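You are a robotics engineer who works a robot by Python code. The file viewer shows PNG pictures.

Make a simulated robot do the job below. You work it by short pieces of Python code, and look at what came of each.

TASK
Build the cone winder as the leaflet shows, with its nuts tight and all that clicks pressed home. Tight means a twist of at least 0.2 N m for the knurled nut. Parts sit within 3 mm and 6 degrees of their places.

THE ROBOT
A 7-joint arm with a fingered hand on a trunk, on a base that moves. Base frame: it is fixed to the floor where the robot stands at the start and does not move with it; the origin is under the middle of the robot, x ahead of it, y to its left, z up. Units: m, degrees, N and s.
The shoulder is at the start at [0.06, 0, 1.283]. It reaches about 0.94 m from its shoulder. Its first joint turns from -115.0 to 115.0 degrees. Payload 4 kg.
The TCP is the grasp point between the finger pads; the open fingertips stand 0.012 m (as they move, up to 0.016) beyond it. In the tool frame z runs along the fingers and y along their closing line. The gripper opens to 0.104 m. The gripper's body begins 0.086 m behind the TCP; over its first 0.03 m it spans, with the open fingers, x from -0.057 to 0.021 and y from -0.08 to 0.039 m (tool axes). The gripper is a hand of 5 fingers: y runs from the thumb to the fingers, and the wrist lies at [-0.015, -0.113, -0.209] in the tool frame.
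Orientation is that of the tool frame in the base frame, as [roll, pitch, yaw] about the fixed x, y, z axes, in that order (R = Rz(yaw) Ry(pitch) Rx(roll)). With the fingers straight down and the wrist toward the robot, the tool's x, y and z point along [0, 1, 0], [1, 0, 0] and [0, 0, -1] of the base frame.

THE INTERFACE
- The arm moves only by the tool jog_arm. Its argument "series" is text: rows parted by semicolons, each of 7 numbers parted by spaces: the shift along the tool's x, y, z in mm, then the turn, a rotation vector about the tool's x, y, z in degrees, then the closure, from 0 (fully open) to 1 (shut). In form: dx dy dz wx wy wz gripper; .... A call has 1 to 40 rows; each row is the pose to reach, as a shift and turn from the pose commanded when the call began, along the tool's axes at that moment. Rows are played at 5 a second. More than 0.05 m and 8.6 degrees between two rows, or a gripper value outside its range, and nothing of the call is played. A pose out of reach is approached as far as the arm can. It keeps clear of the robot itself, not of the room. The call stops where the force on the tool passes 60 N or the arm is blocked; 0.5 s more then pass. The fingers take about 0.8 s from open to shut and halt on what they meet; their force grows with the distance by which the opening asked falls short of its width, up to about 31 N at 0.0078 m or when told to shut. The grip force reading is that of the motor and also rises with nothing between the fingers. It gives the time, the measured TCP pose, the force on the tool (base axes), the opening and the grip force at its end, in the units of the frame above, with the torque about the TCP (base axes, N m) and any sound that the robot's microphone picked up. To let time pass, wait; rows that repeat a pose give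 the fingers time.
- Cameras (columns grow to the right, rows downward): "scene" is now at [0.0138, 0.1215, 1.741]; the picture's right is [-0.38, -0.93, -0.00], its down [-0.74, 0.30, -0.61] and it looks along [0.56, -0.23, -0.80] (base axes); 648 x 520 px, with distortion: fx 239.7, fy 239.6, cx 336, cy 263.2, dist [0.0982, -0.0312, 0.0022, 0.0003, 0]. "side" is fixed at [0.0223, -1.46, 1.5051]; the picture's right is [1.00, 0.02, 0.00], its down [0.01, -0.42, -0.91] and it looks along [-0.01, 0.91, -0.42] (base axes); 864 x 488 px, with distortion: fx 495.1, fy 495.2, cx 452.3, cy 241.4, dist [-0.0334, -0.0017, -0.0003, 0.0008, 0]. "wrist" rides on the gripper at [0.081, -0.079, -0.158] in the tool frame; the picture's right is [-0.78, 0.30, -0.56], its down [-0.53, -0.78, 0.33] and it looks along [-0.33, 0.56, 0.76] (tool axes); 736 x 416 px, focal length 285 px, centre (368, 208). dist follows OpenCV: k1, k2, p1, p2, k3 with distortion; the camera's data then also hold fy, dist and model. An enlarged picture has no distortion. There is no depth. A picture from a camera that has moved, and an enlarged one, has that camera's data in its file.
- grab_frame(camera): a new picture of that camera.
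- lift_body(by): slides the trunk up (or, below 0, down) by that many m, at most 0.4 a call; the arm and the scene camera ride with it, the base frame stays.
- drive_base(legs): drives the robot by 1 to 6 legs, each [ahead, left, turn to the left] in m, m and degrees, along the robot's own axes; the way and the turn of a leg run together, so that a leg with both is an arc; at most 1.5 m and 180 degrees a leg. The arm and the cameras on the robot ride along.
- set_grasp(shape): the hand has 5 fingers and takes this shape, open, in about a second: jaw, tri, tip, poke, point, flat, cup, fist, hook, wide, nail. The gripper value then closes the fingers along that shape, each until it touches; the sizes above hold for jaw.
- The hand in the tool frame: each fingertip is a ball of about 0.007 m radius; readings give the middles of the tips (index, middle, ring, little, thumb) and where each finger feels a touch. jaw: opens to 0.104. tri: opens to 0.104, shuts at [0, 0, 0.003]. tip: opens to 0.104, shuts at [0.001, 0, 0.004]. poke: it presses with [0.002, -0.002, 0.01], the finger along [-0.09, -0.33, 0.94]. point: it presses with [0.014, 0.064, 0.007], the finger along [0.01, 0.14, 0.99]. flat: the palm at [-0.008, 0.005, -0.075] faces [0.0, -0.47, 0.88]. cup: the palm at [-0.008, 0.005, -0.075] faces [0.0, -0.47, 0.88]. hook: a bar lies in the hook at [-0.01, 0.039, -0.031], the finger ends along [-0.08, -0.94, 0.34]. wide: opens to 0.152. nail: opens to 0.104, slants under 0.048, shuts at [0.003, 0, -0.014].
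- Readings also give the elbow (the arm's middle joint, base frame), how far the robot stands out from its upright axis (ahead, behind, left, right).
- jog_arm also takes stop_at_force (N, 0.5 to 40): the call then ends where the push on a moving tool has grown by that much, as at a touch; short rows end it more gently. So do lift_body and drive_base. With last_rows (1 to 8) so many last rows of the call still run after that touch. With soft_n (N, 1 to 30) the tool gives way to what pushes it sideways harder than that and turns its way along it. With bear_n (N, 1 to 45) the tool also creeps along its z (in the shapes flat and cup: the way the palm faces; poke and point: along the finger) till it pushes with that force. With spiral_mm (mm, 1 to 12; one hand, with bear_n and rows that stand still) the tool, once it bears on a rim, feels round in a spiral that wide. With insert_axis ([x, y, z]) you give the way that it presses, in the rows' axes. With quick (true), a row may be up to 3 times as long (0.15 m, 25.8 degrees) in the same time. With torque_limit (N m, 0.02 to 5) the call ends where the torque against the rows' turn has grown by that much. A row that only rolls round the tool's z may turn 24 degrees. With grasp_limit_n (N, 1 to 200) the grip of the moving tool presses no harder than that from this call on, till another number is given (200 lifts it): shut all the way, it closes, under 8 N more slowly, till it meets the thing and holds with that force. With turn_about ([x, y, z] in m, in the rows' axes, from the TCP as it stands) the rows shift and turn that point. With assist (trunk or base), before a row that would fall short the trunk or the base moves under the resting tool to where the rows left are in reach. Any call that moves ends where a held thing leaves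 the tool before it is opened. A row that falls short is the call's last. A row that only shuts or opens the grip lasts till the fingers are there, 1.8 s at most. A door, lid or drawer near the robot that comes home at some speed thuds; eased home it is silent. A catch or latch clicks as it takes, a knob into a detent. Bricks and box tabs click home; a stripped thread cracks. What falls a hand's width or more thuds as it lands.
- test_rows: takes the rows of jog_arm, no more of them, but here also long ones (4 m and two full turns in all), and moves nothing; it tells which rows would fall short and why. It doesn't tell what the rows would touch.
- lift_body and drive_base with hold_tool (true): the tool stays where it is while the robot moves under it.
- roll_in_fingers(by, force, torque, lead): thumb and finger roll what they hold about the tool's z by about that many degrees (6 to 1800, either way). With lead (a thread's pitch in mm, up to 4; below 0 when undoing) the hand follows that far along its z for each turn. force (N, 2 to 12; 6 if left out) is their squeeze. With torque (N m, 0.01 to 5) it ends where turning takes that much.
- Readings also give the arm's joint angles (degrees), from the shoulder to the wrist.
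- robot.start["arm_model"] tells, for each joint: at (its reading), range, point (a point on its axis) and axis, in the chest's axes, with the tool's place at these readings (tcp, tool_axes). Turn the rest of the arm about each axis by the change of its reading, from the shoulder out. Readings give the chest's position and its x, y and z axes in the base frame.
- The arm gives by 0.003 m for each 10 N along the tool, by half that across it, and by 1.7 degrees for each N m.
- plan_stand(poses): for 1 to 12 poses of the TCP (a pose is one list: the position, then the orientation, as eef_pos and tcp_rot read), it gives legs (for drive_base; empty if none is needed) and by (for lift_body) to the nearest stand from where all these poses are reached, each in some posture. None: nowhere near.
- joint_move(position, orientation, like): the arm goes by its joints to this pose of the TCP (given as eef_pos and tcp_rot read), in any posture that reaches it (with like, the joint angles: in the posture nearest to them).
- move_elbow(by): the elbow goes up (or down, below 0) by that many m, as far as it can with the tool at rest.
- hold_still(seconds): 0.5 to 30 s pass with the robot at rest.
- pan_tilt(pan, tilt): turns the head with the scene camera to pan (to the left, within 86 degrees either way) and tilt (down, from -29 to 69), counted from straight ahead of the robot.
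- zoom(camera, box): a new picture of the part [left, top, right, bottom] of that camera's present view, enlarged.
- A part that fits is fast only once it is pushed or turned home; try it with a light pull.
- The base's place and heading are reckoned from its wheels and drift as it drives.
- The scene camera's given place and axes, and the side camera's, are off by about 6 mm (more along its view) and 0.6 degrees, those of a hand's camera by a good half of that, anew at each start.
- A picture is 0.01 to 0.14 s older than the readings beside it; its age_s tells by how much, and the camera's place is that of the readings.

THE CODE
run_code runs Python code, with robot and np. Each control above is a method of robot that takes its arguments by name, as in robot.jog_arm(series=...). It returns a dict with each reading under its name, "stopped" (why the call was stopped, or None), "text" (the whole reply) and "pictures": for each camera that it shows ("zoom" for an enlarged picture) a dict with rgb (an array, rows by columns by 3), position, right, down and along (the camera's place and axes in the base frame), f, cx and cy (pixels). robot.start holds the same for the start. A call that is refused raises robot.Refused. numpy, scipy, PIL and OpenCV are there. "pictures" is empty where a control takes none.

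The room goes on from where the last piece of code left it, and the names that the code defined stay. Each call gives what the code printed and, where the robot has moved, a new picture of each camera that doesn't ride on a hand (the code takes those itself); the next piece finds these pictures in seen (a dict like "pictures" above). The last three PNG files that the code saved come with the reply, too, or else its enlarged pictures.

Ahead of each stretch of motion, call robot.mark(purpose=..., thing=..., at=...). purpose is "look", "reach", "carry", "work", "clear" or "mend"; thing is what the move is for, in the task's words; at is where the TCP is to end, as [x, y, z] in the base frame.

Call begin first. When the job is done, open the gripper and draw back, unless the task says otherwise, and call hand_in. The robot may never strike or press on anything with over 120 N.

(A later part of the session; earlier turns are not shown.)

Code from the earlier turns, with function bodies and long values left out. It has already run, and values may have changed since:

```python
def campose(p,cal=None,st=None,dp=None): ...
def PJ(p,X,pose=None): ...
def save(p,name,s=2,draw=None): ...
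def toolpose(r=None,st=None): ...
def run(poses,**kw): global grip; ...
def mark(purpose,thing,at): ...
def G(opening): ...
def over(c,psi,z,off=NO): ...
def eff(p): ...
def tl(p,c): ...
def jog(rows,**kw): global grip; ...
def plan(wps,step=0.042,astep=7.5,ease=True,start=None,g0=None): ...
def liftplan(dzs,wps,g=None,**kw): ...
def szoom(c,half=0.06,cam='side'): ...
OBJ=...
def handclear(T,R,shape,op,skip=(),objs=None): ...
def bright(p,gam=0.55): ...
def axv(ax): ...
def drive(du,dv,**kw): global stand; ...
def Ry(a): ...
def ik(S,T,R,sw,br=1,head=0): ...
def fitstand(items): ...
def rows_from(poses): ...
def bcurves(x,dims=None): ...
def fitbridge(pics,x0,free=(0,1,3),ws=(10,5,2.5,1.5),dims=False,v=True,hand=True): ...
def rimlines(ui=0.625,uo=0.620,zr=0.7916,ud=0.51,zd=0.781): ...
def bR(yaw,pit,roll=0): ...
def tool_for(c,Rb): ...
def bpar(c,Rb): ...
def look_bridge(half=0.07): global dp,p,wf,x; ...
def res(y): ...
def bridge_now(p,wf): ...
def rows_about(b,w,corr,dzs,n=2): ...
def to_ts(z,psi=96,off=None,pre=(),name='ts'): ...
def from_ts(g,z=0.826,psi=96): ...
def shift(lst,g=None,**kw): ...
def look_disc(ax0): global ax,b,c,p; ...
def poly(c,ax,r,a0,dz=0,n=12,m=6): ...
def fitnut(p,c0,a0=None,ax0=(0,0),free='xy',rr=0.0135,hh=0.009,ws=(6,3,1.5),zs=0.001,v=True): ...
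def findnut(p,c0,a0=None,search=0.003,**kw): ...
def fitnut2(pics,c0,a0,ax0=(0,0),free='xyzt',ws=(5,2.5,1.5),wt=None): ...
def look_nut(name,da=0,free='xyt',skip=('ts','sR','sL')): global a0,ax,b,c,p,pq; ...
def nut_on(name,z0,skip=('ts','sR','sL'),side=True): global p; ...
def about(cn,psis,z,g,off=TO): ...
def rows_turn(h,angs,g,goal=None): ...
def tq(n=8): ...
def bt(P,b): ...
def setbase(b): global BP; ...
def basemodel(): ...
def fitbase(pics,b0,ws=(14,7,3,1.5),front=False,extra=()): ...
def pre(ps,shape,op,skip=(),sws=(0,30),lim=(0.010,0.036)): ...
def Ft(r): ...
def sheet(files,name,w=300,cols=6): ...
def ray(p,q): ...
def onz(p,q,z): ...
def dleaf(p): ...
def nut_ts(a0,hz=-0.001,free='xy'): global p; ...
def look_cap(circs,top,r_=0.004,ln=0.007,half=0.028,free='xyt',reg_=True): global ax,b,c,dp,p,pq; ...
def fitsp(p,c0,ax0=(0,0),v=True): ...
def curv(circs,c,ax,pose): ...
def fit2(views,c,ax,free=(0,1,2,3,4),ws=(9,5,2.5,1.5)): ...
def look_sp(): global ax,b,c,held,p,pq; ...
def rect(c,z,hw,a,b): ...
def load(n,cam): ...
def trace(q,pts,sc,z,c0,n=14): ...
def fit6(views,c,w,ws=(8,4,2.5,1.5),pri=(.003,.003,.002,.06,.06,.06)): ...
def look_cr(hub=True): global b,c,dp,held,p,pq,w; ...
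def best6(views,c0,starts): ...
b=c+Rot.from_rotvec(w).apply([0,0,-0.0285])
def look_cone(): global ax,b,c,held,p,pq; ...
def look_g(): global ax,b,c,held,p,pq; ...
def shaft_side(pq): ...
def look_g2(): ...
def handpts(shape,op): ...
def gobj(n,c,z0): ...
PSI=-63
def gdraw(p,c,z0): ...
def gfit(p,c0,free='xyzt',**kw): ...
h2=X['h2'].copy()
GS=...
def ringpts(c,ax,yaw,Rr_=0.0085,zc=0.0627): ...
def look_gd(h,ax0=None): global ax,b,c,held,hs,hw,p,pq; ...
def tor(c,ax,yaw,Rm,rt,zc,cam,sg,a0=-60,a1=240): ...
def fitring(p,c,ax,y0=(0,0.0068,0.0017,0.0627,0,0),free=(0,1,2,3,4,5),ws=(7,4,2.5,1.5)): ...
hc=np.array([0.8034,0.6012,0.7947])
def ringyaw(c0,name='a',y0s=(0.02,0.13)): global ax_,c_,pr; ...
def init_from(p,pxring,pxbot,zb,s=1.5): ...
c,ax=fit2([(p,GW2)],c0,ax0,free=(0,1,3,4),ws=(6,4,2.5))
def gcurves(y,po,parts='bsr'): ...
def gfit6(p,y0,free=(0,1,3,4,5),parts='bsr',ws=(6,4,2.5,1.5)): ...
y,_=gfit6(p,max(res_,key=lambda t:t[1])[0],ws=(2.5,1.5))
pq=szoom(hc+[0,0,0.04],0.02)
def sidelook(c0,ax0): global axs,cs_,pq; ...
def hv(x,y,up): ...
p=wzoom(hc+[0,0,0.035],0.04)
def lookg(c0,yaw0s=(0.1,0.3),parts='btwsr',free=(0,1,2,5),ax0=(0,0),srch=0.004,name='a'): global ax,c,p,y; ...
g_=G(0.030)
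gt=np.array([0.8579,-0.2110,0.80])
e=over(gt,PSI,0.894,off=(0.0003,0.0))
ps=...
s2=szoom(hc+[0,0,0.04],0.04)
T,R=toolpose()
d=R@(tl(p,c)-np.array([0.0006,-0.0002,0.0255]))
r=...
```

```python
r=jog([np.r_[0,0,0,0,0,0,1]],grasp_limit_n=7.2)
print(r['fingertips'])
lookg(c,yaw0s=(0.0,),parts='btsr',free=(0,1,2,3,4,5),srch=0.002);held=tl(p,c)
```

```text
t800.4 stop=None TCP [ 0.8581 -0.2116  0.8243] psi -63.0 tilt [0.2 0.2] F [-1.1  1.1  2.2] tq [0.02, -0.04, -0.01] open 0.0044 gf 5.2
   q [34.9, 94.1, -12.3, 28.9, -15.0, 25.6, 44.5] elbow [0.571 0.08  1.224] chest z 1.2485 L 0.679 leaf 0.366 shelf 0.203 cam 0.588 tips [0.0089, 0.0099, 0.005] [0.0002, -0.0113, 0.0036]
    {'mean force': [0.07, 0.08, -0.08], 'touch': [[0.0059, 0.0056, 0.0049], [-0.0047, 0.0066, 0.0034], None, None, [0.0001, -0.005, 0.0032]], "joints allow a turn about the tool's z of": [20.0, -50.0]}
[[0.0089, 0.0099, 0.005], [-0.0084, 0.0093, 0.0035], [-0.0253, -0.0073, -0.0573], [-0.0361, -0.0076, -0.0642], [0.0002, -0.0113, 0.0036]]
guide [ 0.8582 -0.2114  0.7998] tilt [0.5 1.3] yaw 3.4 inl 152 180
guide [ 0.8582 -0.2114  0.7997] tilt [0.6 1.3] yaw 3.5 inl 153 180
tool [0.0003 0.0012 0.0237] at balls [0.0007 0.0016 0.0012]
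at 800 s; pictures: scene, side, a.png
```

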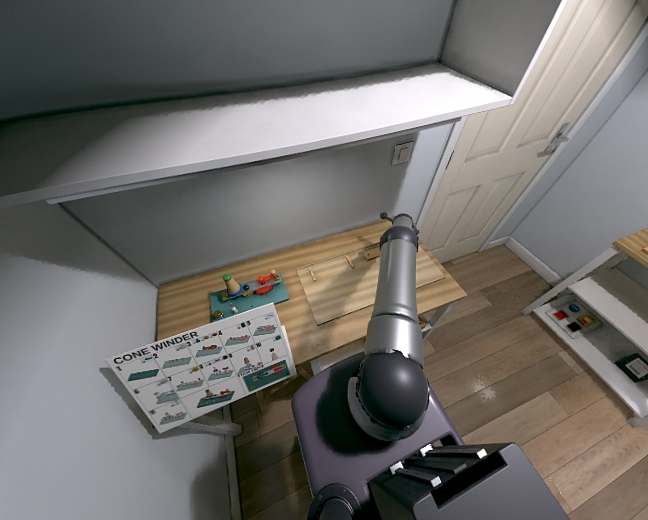

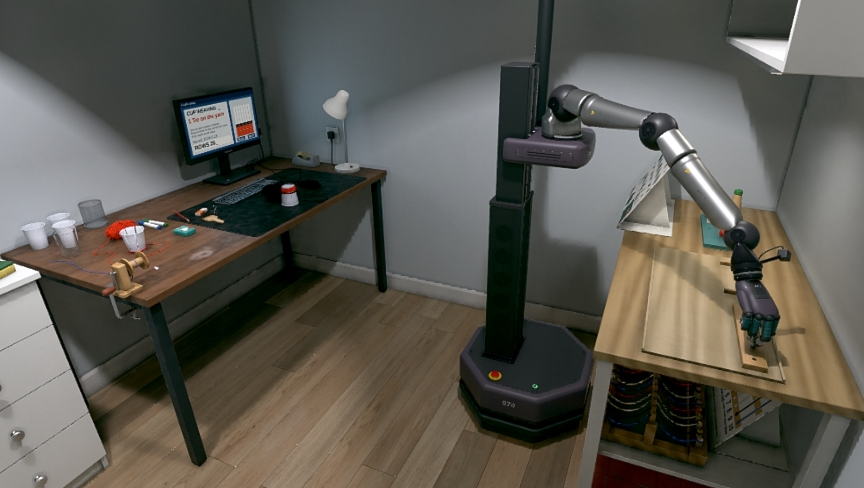

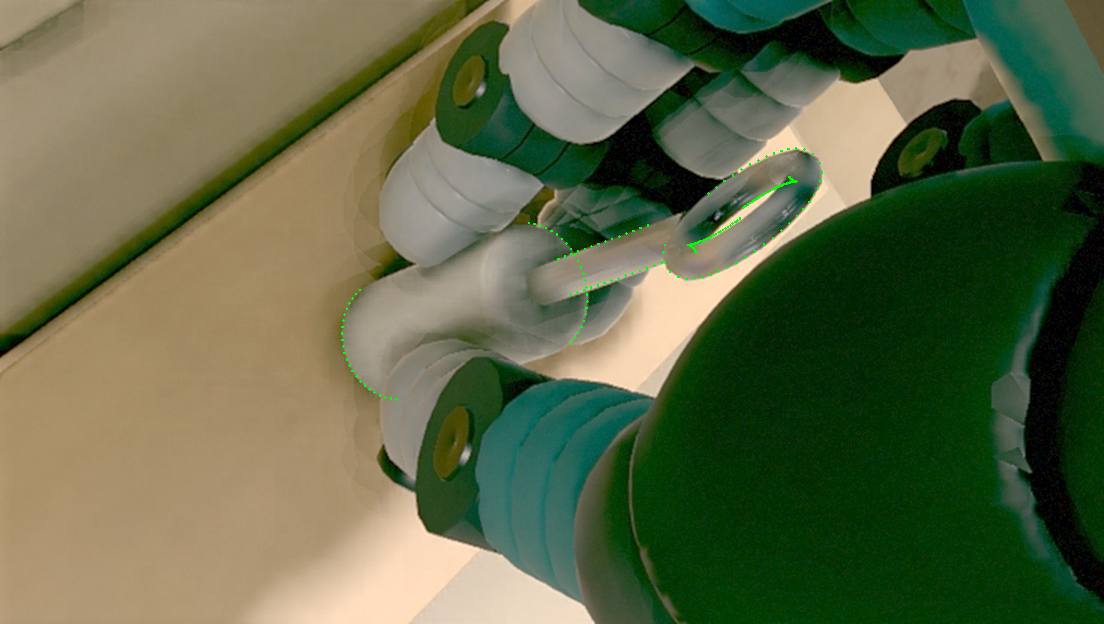

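```python
for k in ('g1b','g1r'): OBJ.pop(k,None)
P2=-66.3
h2a=h2+[-0.0015,0.0012,0]
e=over(h2a,P2,0.841,off=held[:2])
ps=liftplan([0.0015,0.004,0.008,0.013,0.022],[(0.852,-0.195,0.875,PSI,1),(0.82,0.05,0.915,PSI,1),(0.795,0.38,0.915,-65,1),(0.799,0.515,0.885,P2,1),(*e,1)],step=0.042)
pre(ps,'tri',0.008,sws=(-45,0,30))
for t,R_,g in ps[-6:]: print(np.round(t,4),handclear(t,R_,'tri',0.008)[0])
mark('carry','yarn guide',e)
r=run(ps)
T,R=toolpose()
lookg(T+R@held,yaw0s=(0.0,0.1),parts='btsr',free=(0,1,2,3,4,5),srch=0.003,name='c');held=tl(p,c);yaw=y[5]
look_gd(h2,ax)
```

```text
rows 26 Lmax 0.679 leaf 0.024 shelf 0.086 cam 0.195 hand (np.float64(14.3), 'rack', 'mid')
[0.7951 0.4011 0.9142] (np.float64(59.2), 'crankk', 'index')
[0.796  0.4418 0.9091] (np.float64(54.0), 'crankk', 'index')
[0.7974 0.4817 0.8995] (np.float64(53.9), 'crankh', 'index')
[0.7992 0.5186 0.8822] (np.float64(50.4), 'crankh', 'index')
[0.8007 0.5361 0.8547] (np.float64(30.4), 'ar', 'thumb')
[0.8013 0.5404 0.841 ] (np.float64(24.3), 'ar', 'thumb')
t806.8 stop=None TCP [0.8003 0.5413 0.8398] psi -65.9 tilt [ 0.2 -0.5] F [-0.6 -0.4 -0.5] tq [-0.03, -0.01, -0.01] open 0.0039 gf 7.1
   q [-55.4, 85.3, -35.9, 58.1, 3.0, 54.4, 110.5] elbow [0.483 0.565 1.275] chest z 1.2464 L 0.614 leaf 0.027 shelf 0.224 cam 0.204 tips [0.0094, 0.0093, 0.0038] [0.0002, -0.0113, 0.0036]
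    {'touch': [[0.0068, 0.0061, 0.0039], [-0.0053, 0.0064, 0.0039], None, None, [0.0001, -0.005, 0.0035]], "joints allow a turn about the tool's z of": [50.0, -220.0]}
guide [0.8024 0.5442 0.8256] tilt [-3.6  0.8] yaw 1.8 inl 109 135
guide [0.8027 0.5449 0.827 ] tilt [-3.9  1.1] yaw 2.3 inl 110 138
guide [0.8027 0.5451 0.8272] tilt [-3.9  1.2] yaw 2.4 inl 110 135
tool [ 0.0048 -0.0028  0.0135] at balls [ 0.0057 -0.004  -0.0089]
reg dp [-0.57 -1.81  2.55] [-0.004 -0.022 -0.014] n 48 inl 44 med 0.25
fit2 [0.8042 0.5431 0.8255] tilt [-3.8  0. ] inl 57 73
fit2 [0.8035 0.5382 0.7947] tilt [0. 0.] inl 50 50
fit2 [0.8056 0.5431 0.8259] tilt [-3.8  0. ] inl 43 59
fit2 [0.8034 0.5382 0.7948] tilt [0. 0.] inl 41 50
held [ 0.0047 -0.003   0.0135] wrist peg-hole mm [ 0.6587  4.2603 21.8523] side du,dz [ 2.1993 22.0712]
at 807 s; pictures: scene, side, c.png, a.png, b.png
```

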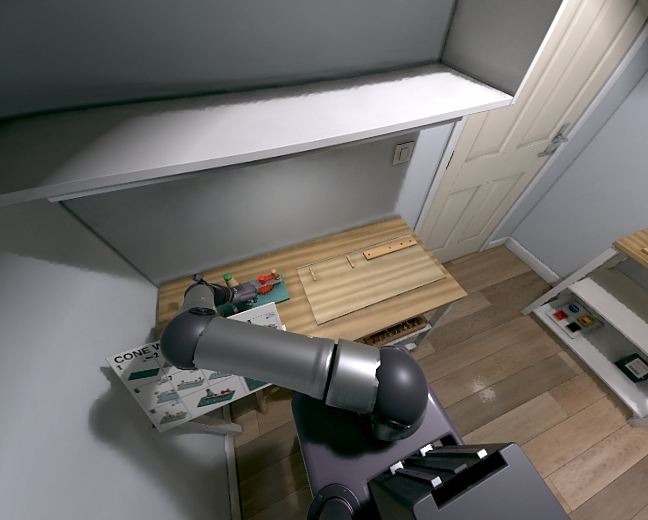

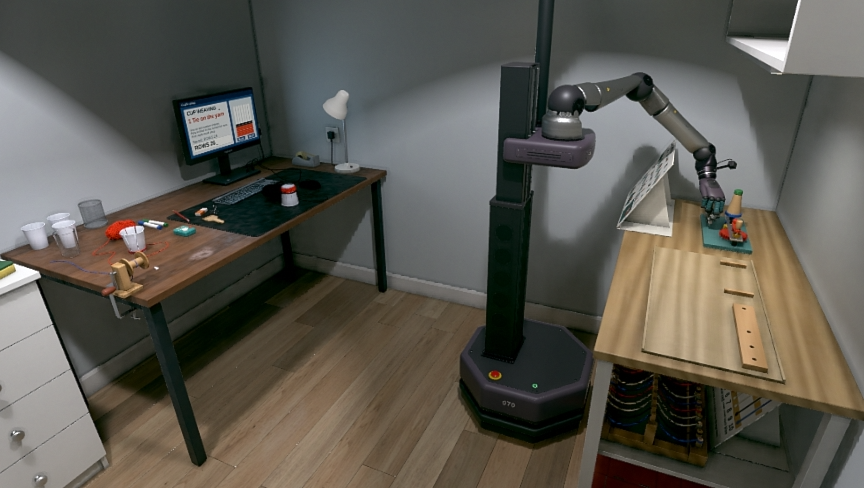

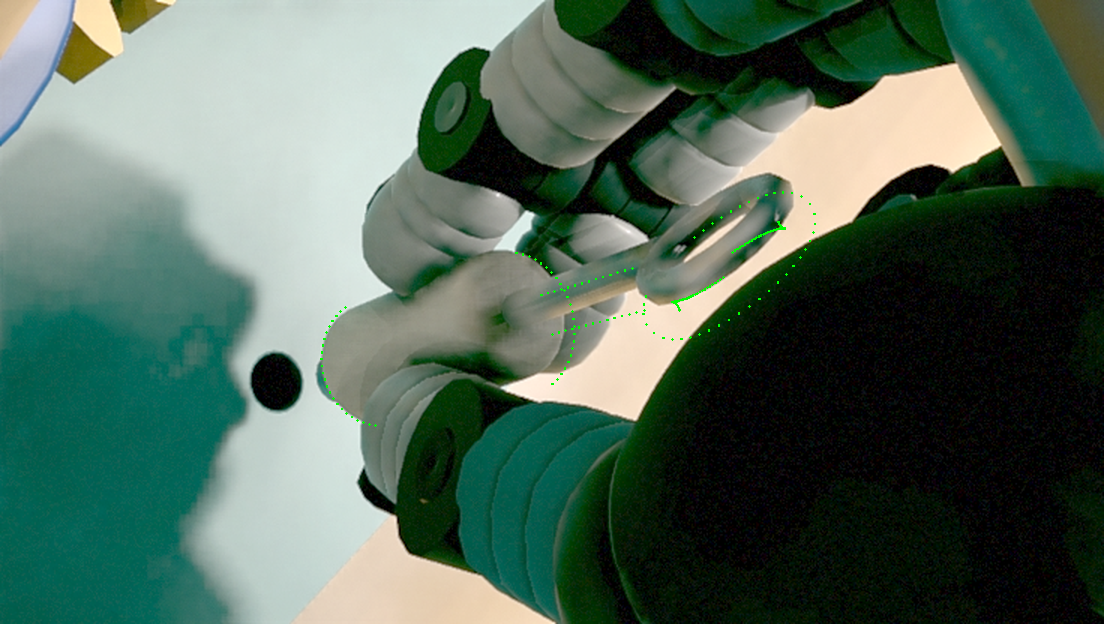

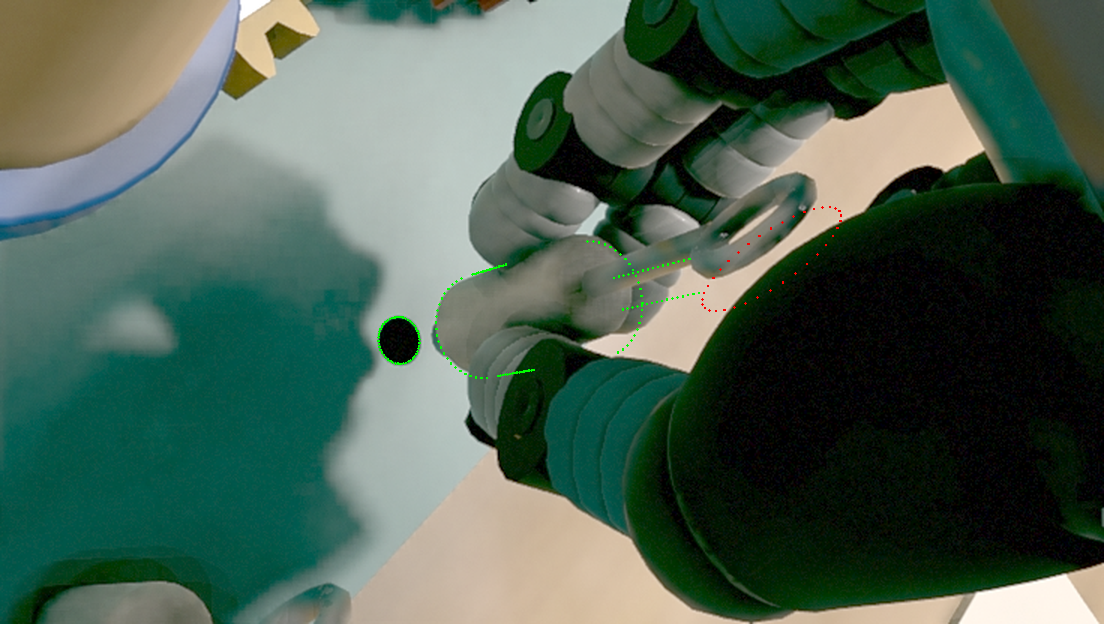

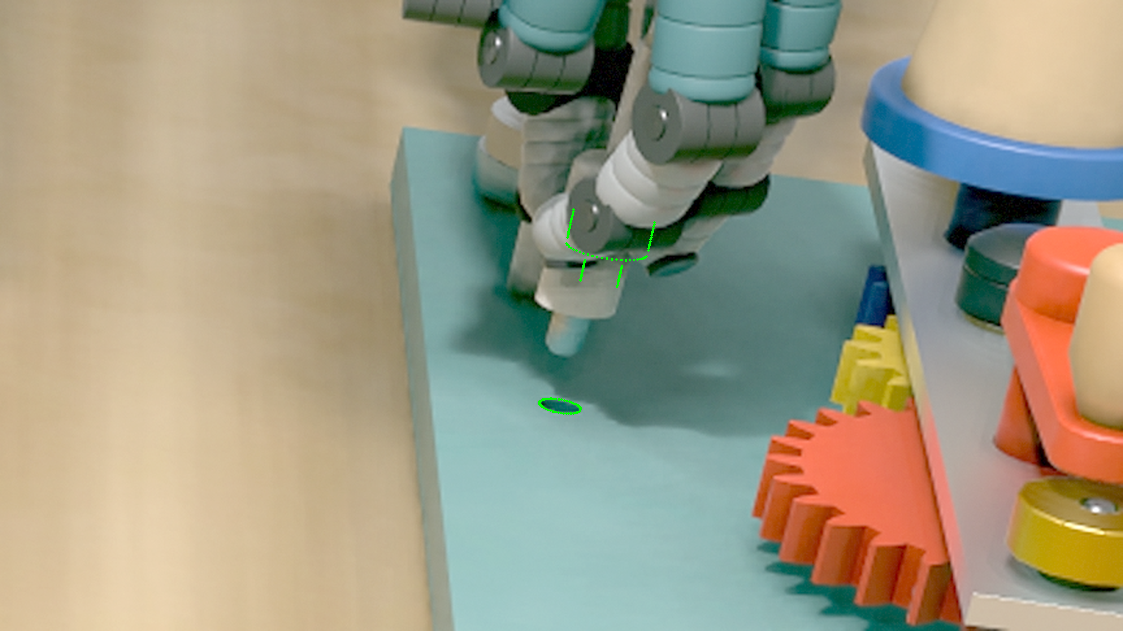

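```python
zb=eff(p)[0][2]-0.0240
c0,ax0=init_from(p,(754,225),(479,327),zb);print(c0,np.degrees(ax0))
rs=[gfit6(p,np.r_[c0,ax0,y0],free=(0,1,3,4,5),parts='btsr',ws=(6,4,2.5,1.5)) for y0 in (0,0.08)]
y,_=gfit6(p,max(rs,key=lambda t:t[1])[0],free=(0,1,2,3,4,5),parts='btsr',ws=(2.5,1.5));c,ax=y[:3].copy(),y[3:5].copy();held=tl(p,c);print(held)
save(bright(p),'c',1.5,p['draw'])
look_gd(h2,ax)
```

```text
[0.8015 0.5373 0.8151] [0.1858 2.1162]
guide [0.8018 0.5375 0.8151] tilt [-0.2  2.2] yaw 0.5 inl 164 188
guide [0.8018 0.5375 0.8151] tilt [-0.2  2.2] yaw 0.6 inl 163 188
guide [0.8015 0.5369 0.814 ] tilt [0.1 2.1] yaw 0.8 inl 164 189
[-0.0002  0.0016  0.0251]
reg dp [-0.56 -1.84  2.69] [-0.008 -0.027 -0.012] n 51 inl 46 med 0.14
fit2 [0.8015 0.5368 0.8139] tilt [0.3 2.1] inl 79 100
fit2 [0.8036 0.5382 0.7947] tilt [0. 0.] inl 50 50
fit2 [0.8016 0.5368 0.8161] tilt [0.3 2.1] inl 89 89
fit2 [0.8034 0.5382 0.7948] tilt [0. 0.] inl 41 50
held [-0.0002  0.0016  0.0251] wrist peg-hole mm [-2.4305 -1.3024 10.1872] side du,dz [-2.0672 12.2916]
at 807 s; pictures: c.png, a.png, b.png
```

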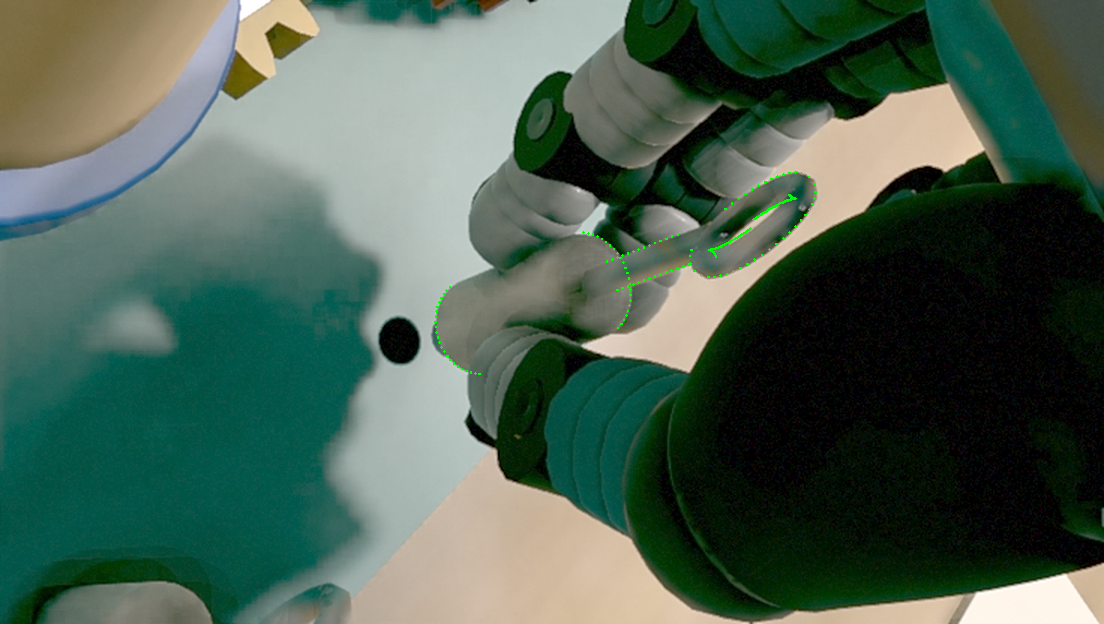

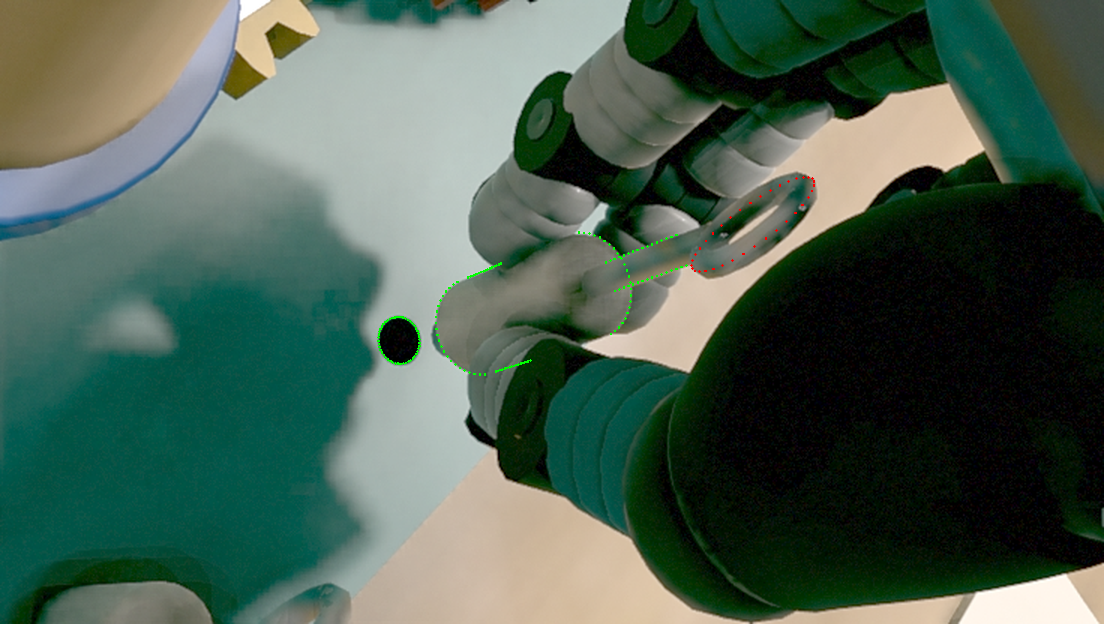

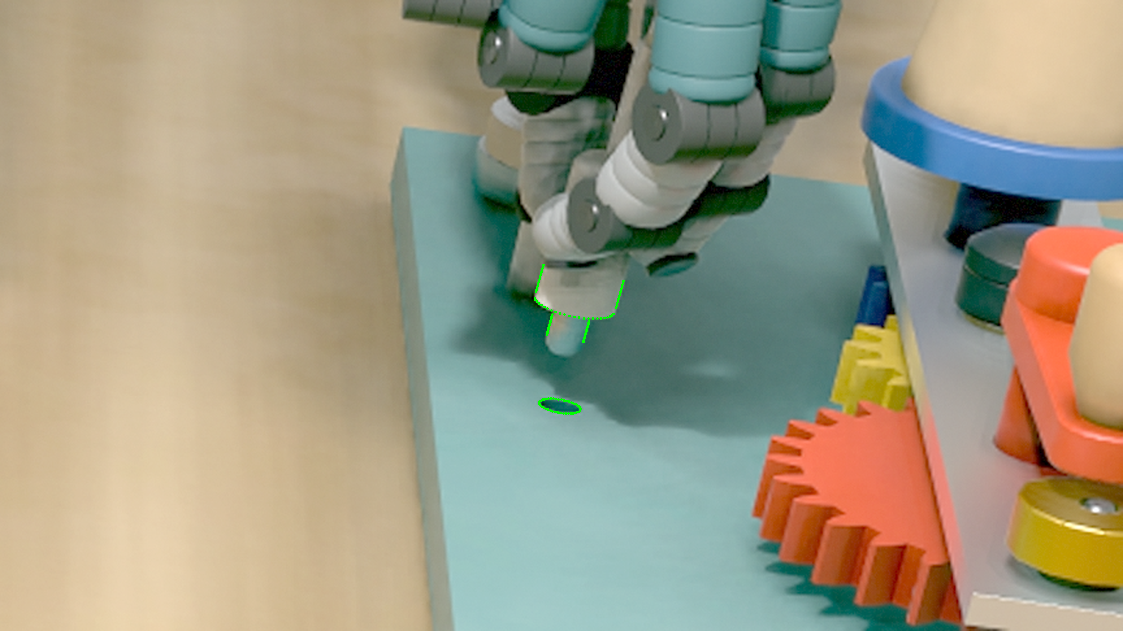

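```python
T,R=toolpose()
rows=rows_about(b,[-0.2,-1.5,-0.5],[0.0021,0.0001],[3,7.5,10],n=3)
mark('carry','yarn guide',T+[0.001,0,-0.010])
r=jog(rows,stop_at_force=3)
held=held+[0.0004,-0.0004,-0.0009]
look_gd(h2,ax+np.radians([-0.2,-1.5]))
y,_=gfit6(p,np.r_[c,ax,0.0],free=(0,1,3,4,5),parts='btsr',ws=(4,2.5,1.5));save(bright(p),'c',1.3,p['draw'])
```

```text
t807.9 stop=None TCP [0.8002 0.5409 0.8294] psi -66.8 tilt [-0.7  1. ] F [ 0.9  0.2 -0.2] tq [-0.03, -0.02, 0.03] open 0.0039 gf 7.0
   q [-55.9, 86.9, -36.6, 57.4, 3.1, 53.9, 113.0] elbow [0.479 0.571 1.266] chest z 1.2464 L 0.616 leaf 0.015 shelf 0.234 cam 0.202 tips [0.0094, 0.0093, 0.0038] [0.0002, -0.0113, 0.0036]
    {'touch': [[0.0063, 0.0058, 0.0041], [-0.0048, 0.0063, 0.0037], None, None, [-0.0005, -0.0056, 0.0026]], "joints allow a turn about the tool's z of": [50.0, -230.0]}
reg dp [ 2.15  0.14 -3.11] [-0.006  0.003  0.003] n 39 inl 32 med 0.24
fit2 [0.8014 0.5403 0.8095] tilt [0.  0.5] inl 92 102
fit2 [0.8037 0.5408 0.7947] tilt [0. 0.] inl 32 37
fit2 [0.803  0.5403 0.8116] tilt [0.  0.5] inl 33 44
fit2 [0.8035 0.5382 0.7949] tilt [0. 0.] inl 45 50
held [0.0003 0.0011 0.0242] wrist peg-hole mm [-2.3703 -0.4582  5.8125] side du,dz [-0.5945  7.7275]
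guide [0.8015 0.5402 0.8095] tilt [-0.3  0.5] yaw -0.3 inl 166 187
at 808 s; pictures: scene, side, a.png, b.png, c.png
```

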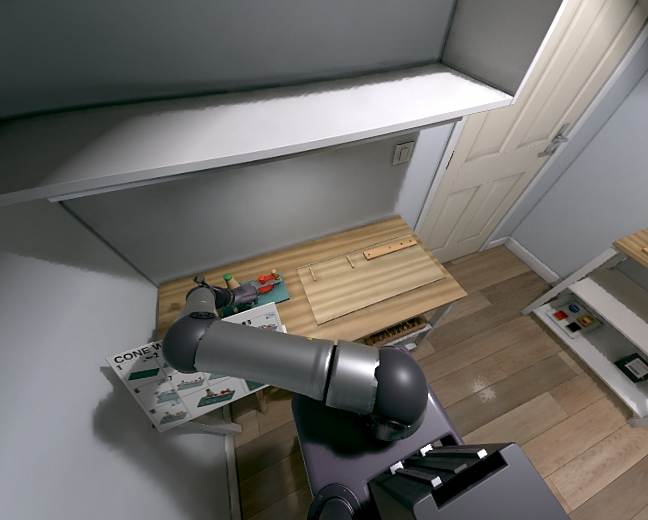

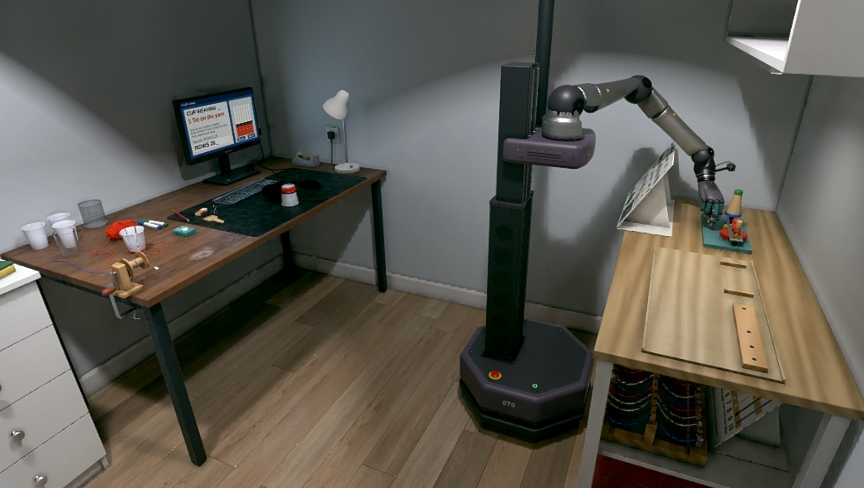

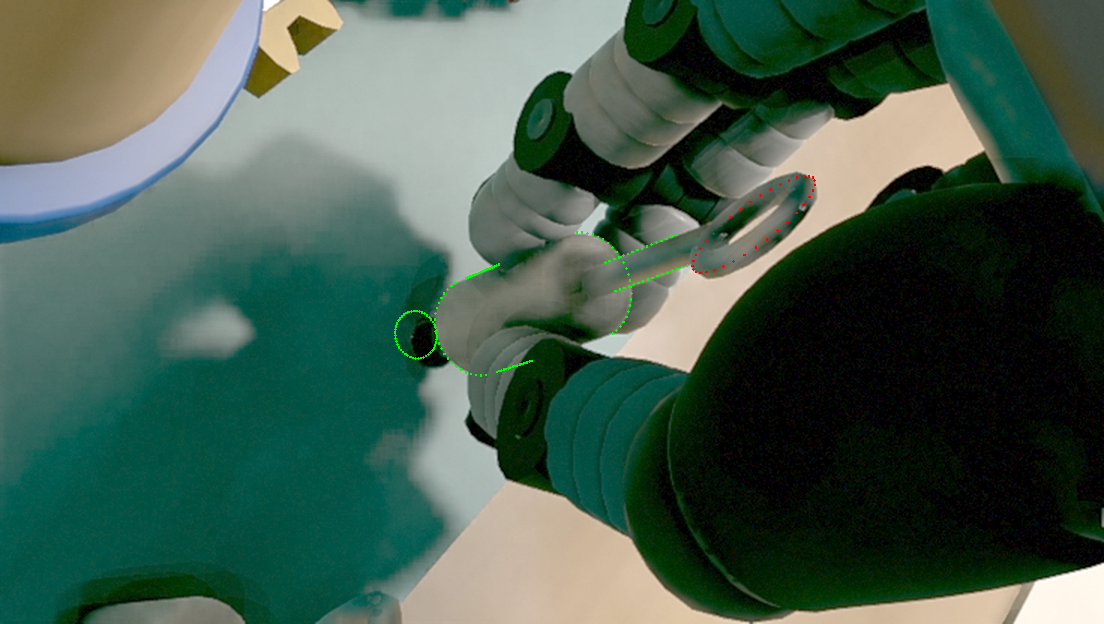

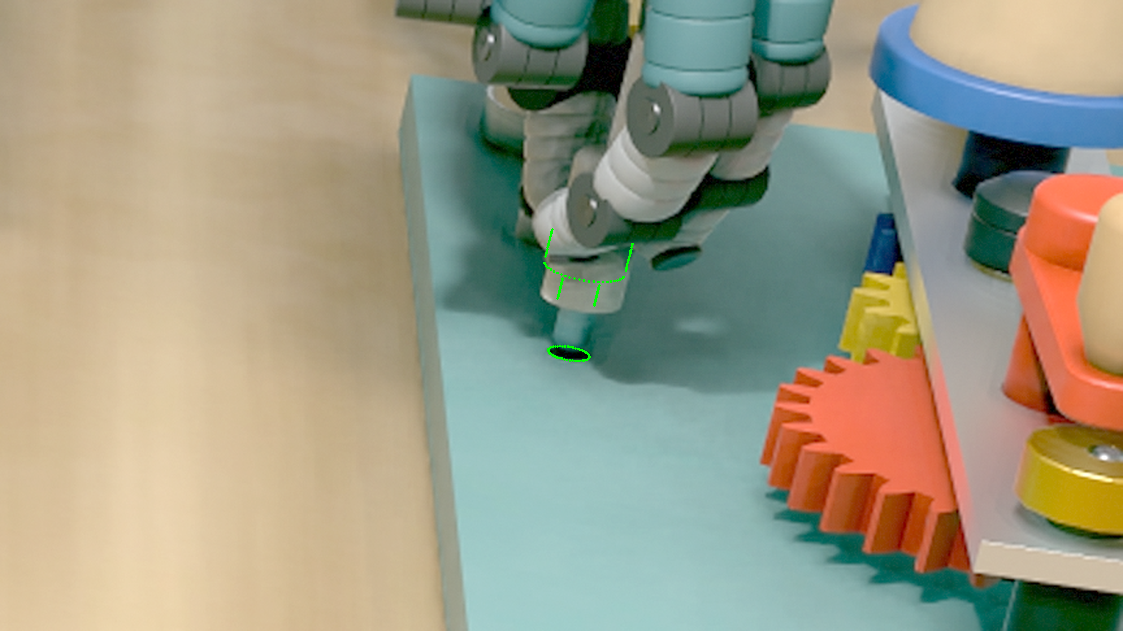

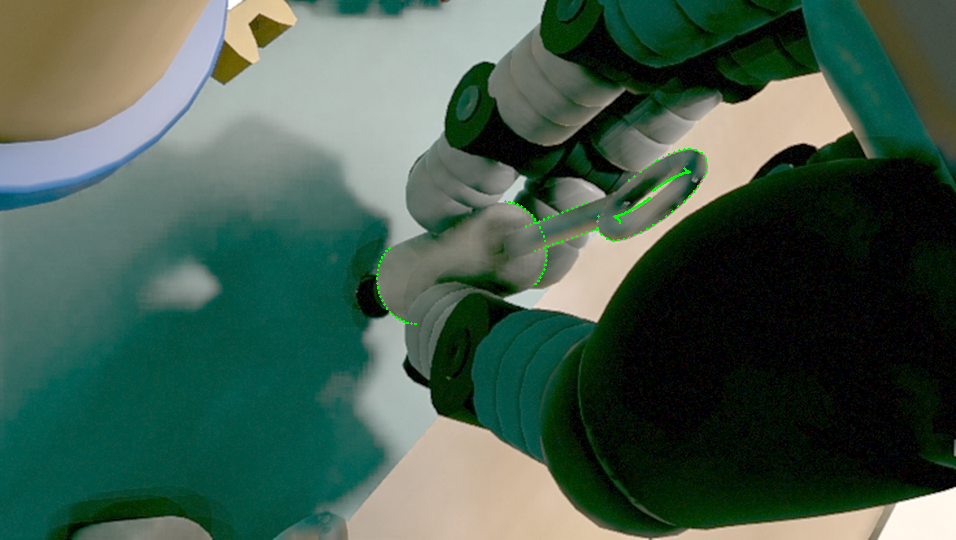

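```python
cs_,axs=fit2([(pq,GS)],np.array([0.803,0.5385,0.8055]),ax,free=(0,2),ws=(6,4,2.5,1.5));ds=list(pq['draw'])
hs,_=fit2([(pq,[(0.0036,0)])],h2.copy(),np.zeros(2),free=(0,2),ws=(4,3,1.5));ds+=pq['draw']
dside=cs_-0.009*axv(ax)-hs;print('side',dside*1e3)
zh=c[2]-(cs_[2]-hs[2])
h0=onz(p,np.array([432,343])/1.5,zh)
azc=np.degrees(np.arctan2(*(campose(p)[0]-h0)[[1,0]]))
hw,_=fit2([(p,[(0.0036,0,'near')])],h0,np.zeros(2),free=(0,1),ws=(4,2.5,1.5))
b=c-0.009*axv(ax);print('wrist',(b-hw)*1e3,(b-h0)*1e3)
im=(255*np.clip(p['rgb']/100.,0,1)**0.5).astype(np.uint8);q_=dict(p);q_['rgb']=im
save(q_,'a',2.0,p['draw']);save(bright(pq),'b',1.3,ds)
```

```text
fit2 [0.8033 0.5385 0.8059] tilt [0.  0.5] inl 85 85
fit2 [0.8035 0.5382 0.7949] tilt [0. 0.] inl 45 50
side [-0.2221  0.3126  1.9718]
fit2 [0.8018 0.5415 0.7985] tilt [0. 0.] inl 25 26
wrist [-0.4311 -1.2043  1.9718] [-0.6671 -1.308   1.9718]
at 808 s; pictures: a.png, b.png
```

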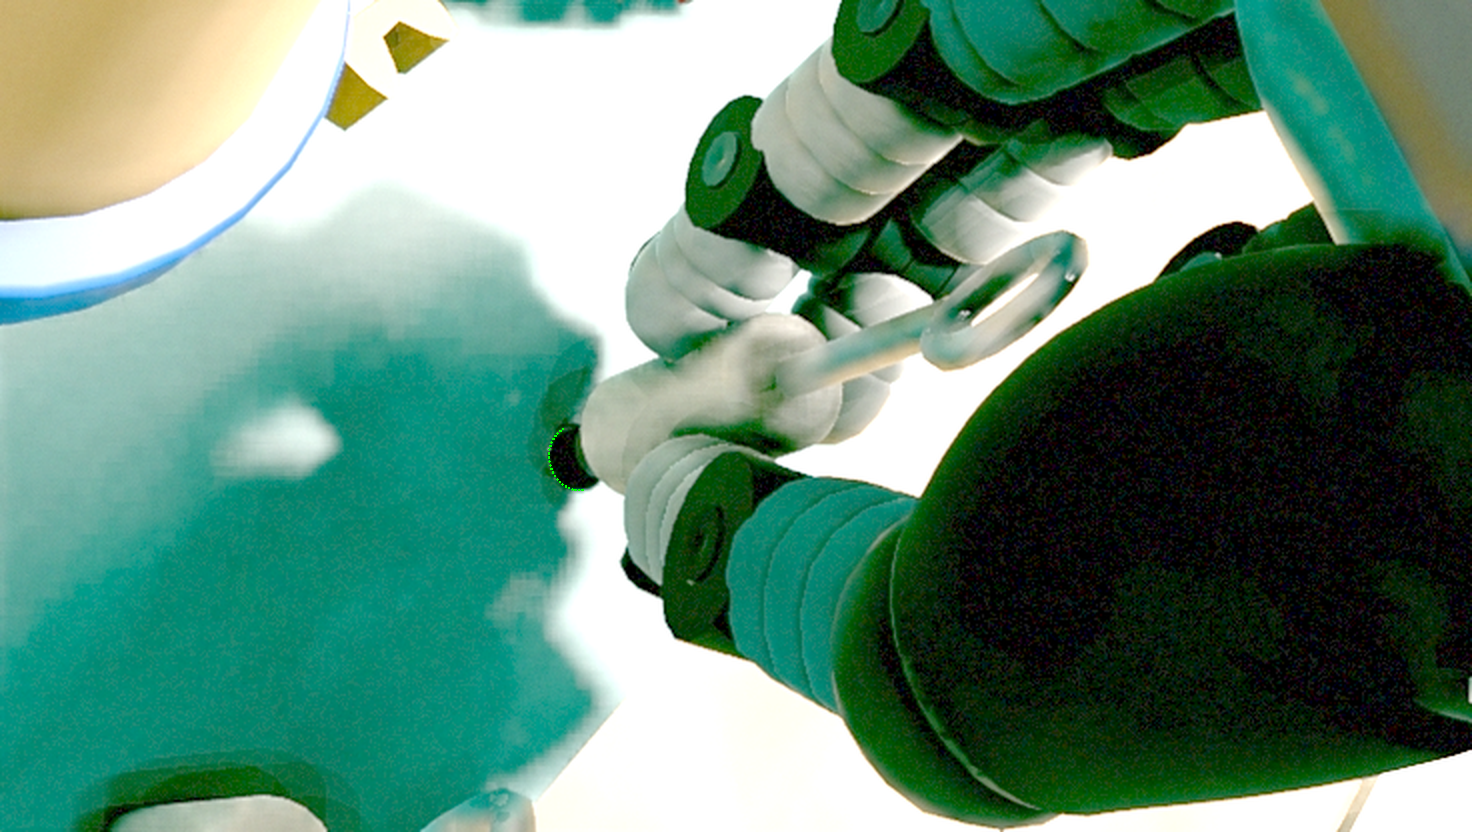

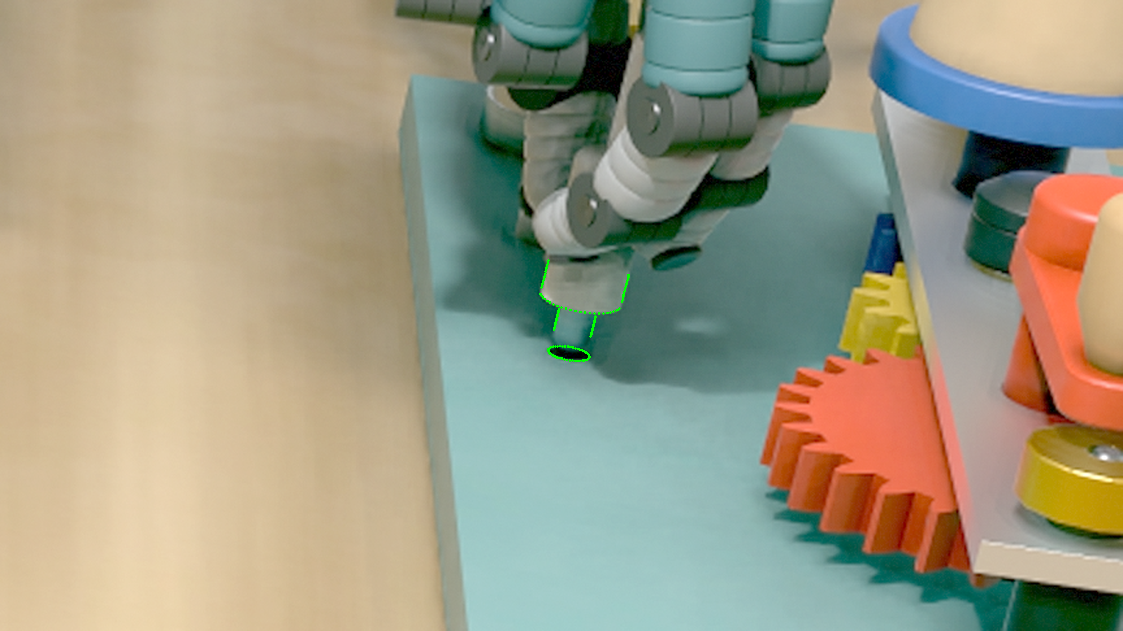

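```python
T,R=toolpose()
mark('work','yarn guide',T+[0.0003,0.0009,-0.013])
r=shift([(0.3,0.9,1.2),(0.3,0.9,3),(0.3,0.9,5.5),(0.3,0.9,8.5),(0.3,0.9,11),(0.3,0.9,13),(0.3,0.9,14.5)],stop_at_force=8)
print(r['fingertips'])
T,R=toolpose()
lookg(T+R@held,yaw0s=(0.0,),parts='btsr',free=(0,1,3,4,5),srch=0.003)
pq=szoom(h2+[0,0,0.02],0.03);save(bright(pq),'b',1.2)
s2=szoom([0.68,0.65,1.04],0.10);save(bright(s2),'c',1.0,[(PJ(s2,np.array([[0.642,v_,1.044] for v_ in np.arange(0.45,0.86,0.05)])),(255,0,0))])
```

```text
t809.8 stop=None TCP [0.802  0.5395 0.8165] psi -66.9 tilt [-0.8  0.9] F [-1.7  0.2  4.8] tq [-0.08, 0.06, 0.01] open 0.0059 gf 7.3
   q [-55.4, 88.9, -36.5, 55.3, 3.2, 54.1, 113.8] elbow [0.48  0.567 1.253] chest z 1.247 L 0.621 leaf 0.007 shelf 0.243 cam 0.208 tips [0.0081, 0.0079, 0.0047] [-0.0002, -0.0101, 0.0013]
    {'touch': [[0.0059, 0.0041, 0.0027], [-0.005, 0.0055, 0.0101], None, None, [0.0001, -0.006, 0.001]], "joints allow a turn about the tool's z of": [50.0, -220.0], 'heard': 'snap'}
[[0.0081, 0.0079, 0.0047], [-0.0092, 0.0083, 0.0032], [-0.0252, -0.0048, -0.066], [-0.0356, -0.0054, -0.0697], [-0.0002, -0.0101, 0.0013]]
guide [0.8021 0.5391 0.7923] tilt [ 0.3 -0.1] yaw 0.2 inl 159 184
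guide [0.8021 0.5391 0.7923] tilt [ 0.3 -0.1] yaw 0.1 inl 158 184
tool [-0.0004  0.0016  0.0251] at balls [-0.0001  0.002   0.0026]
at 810 s; pictures: scene, side, a.png, b.png, c.png
```

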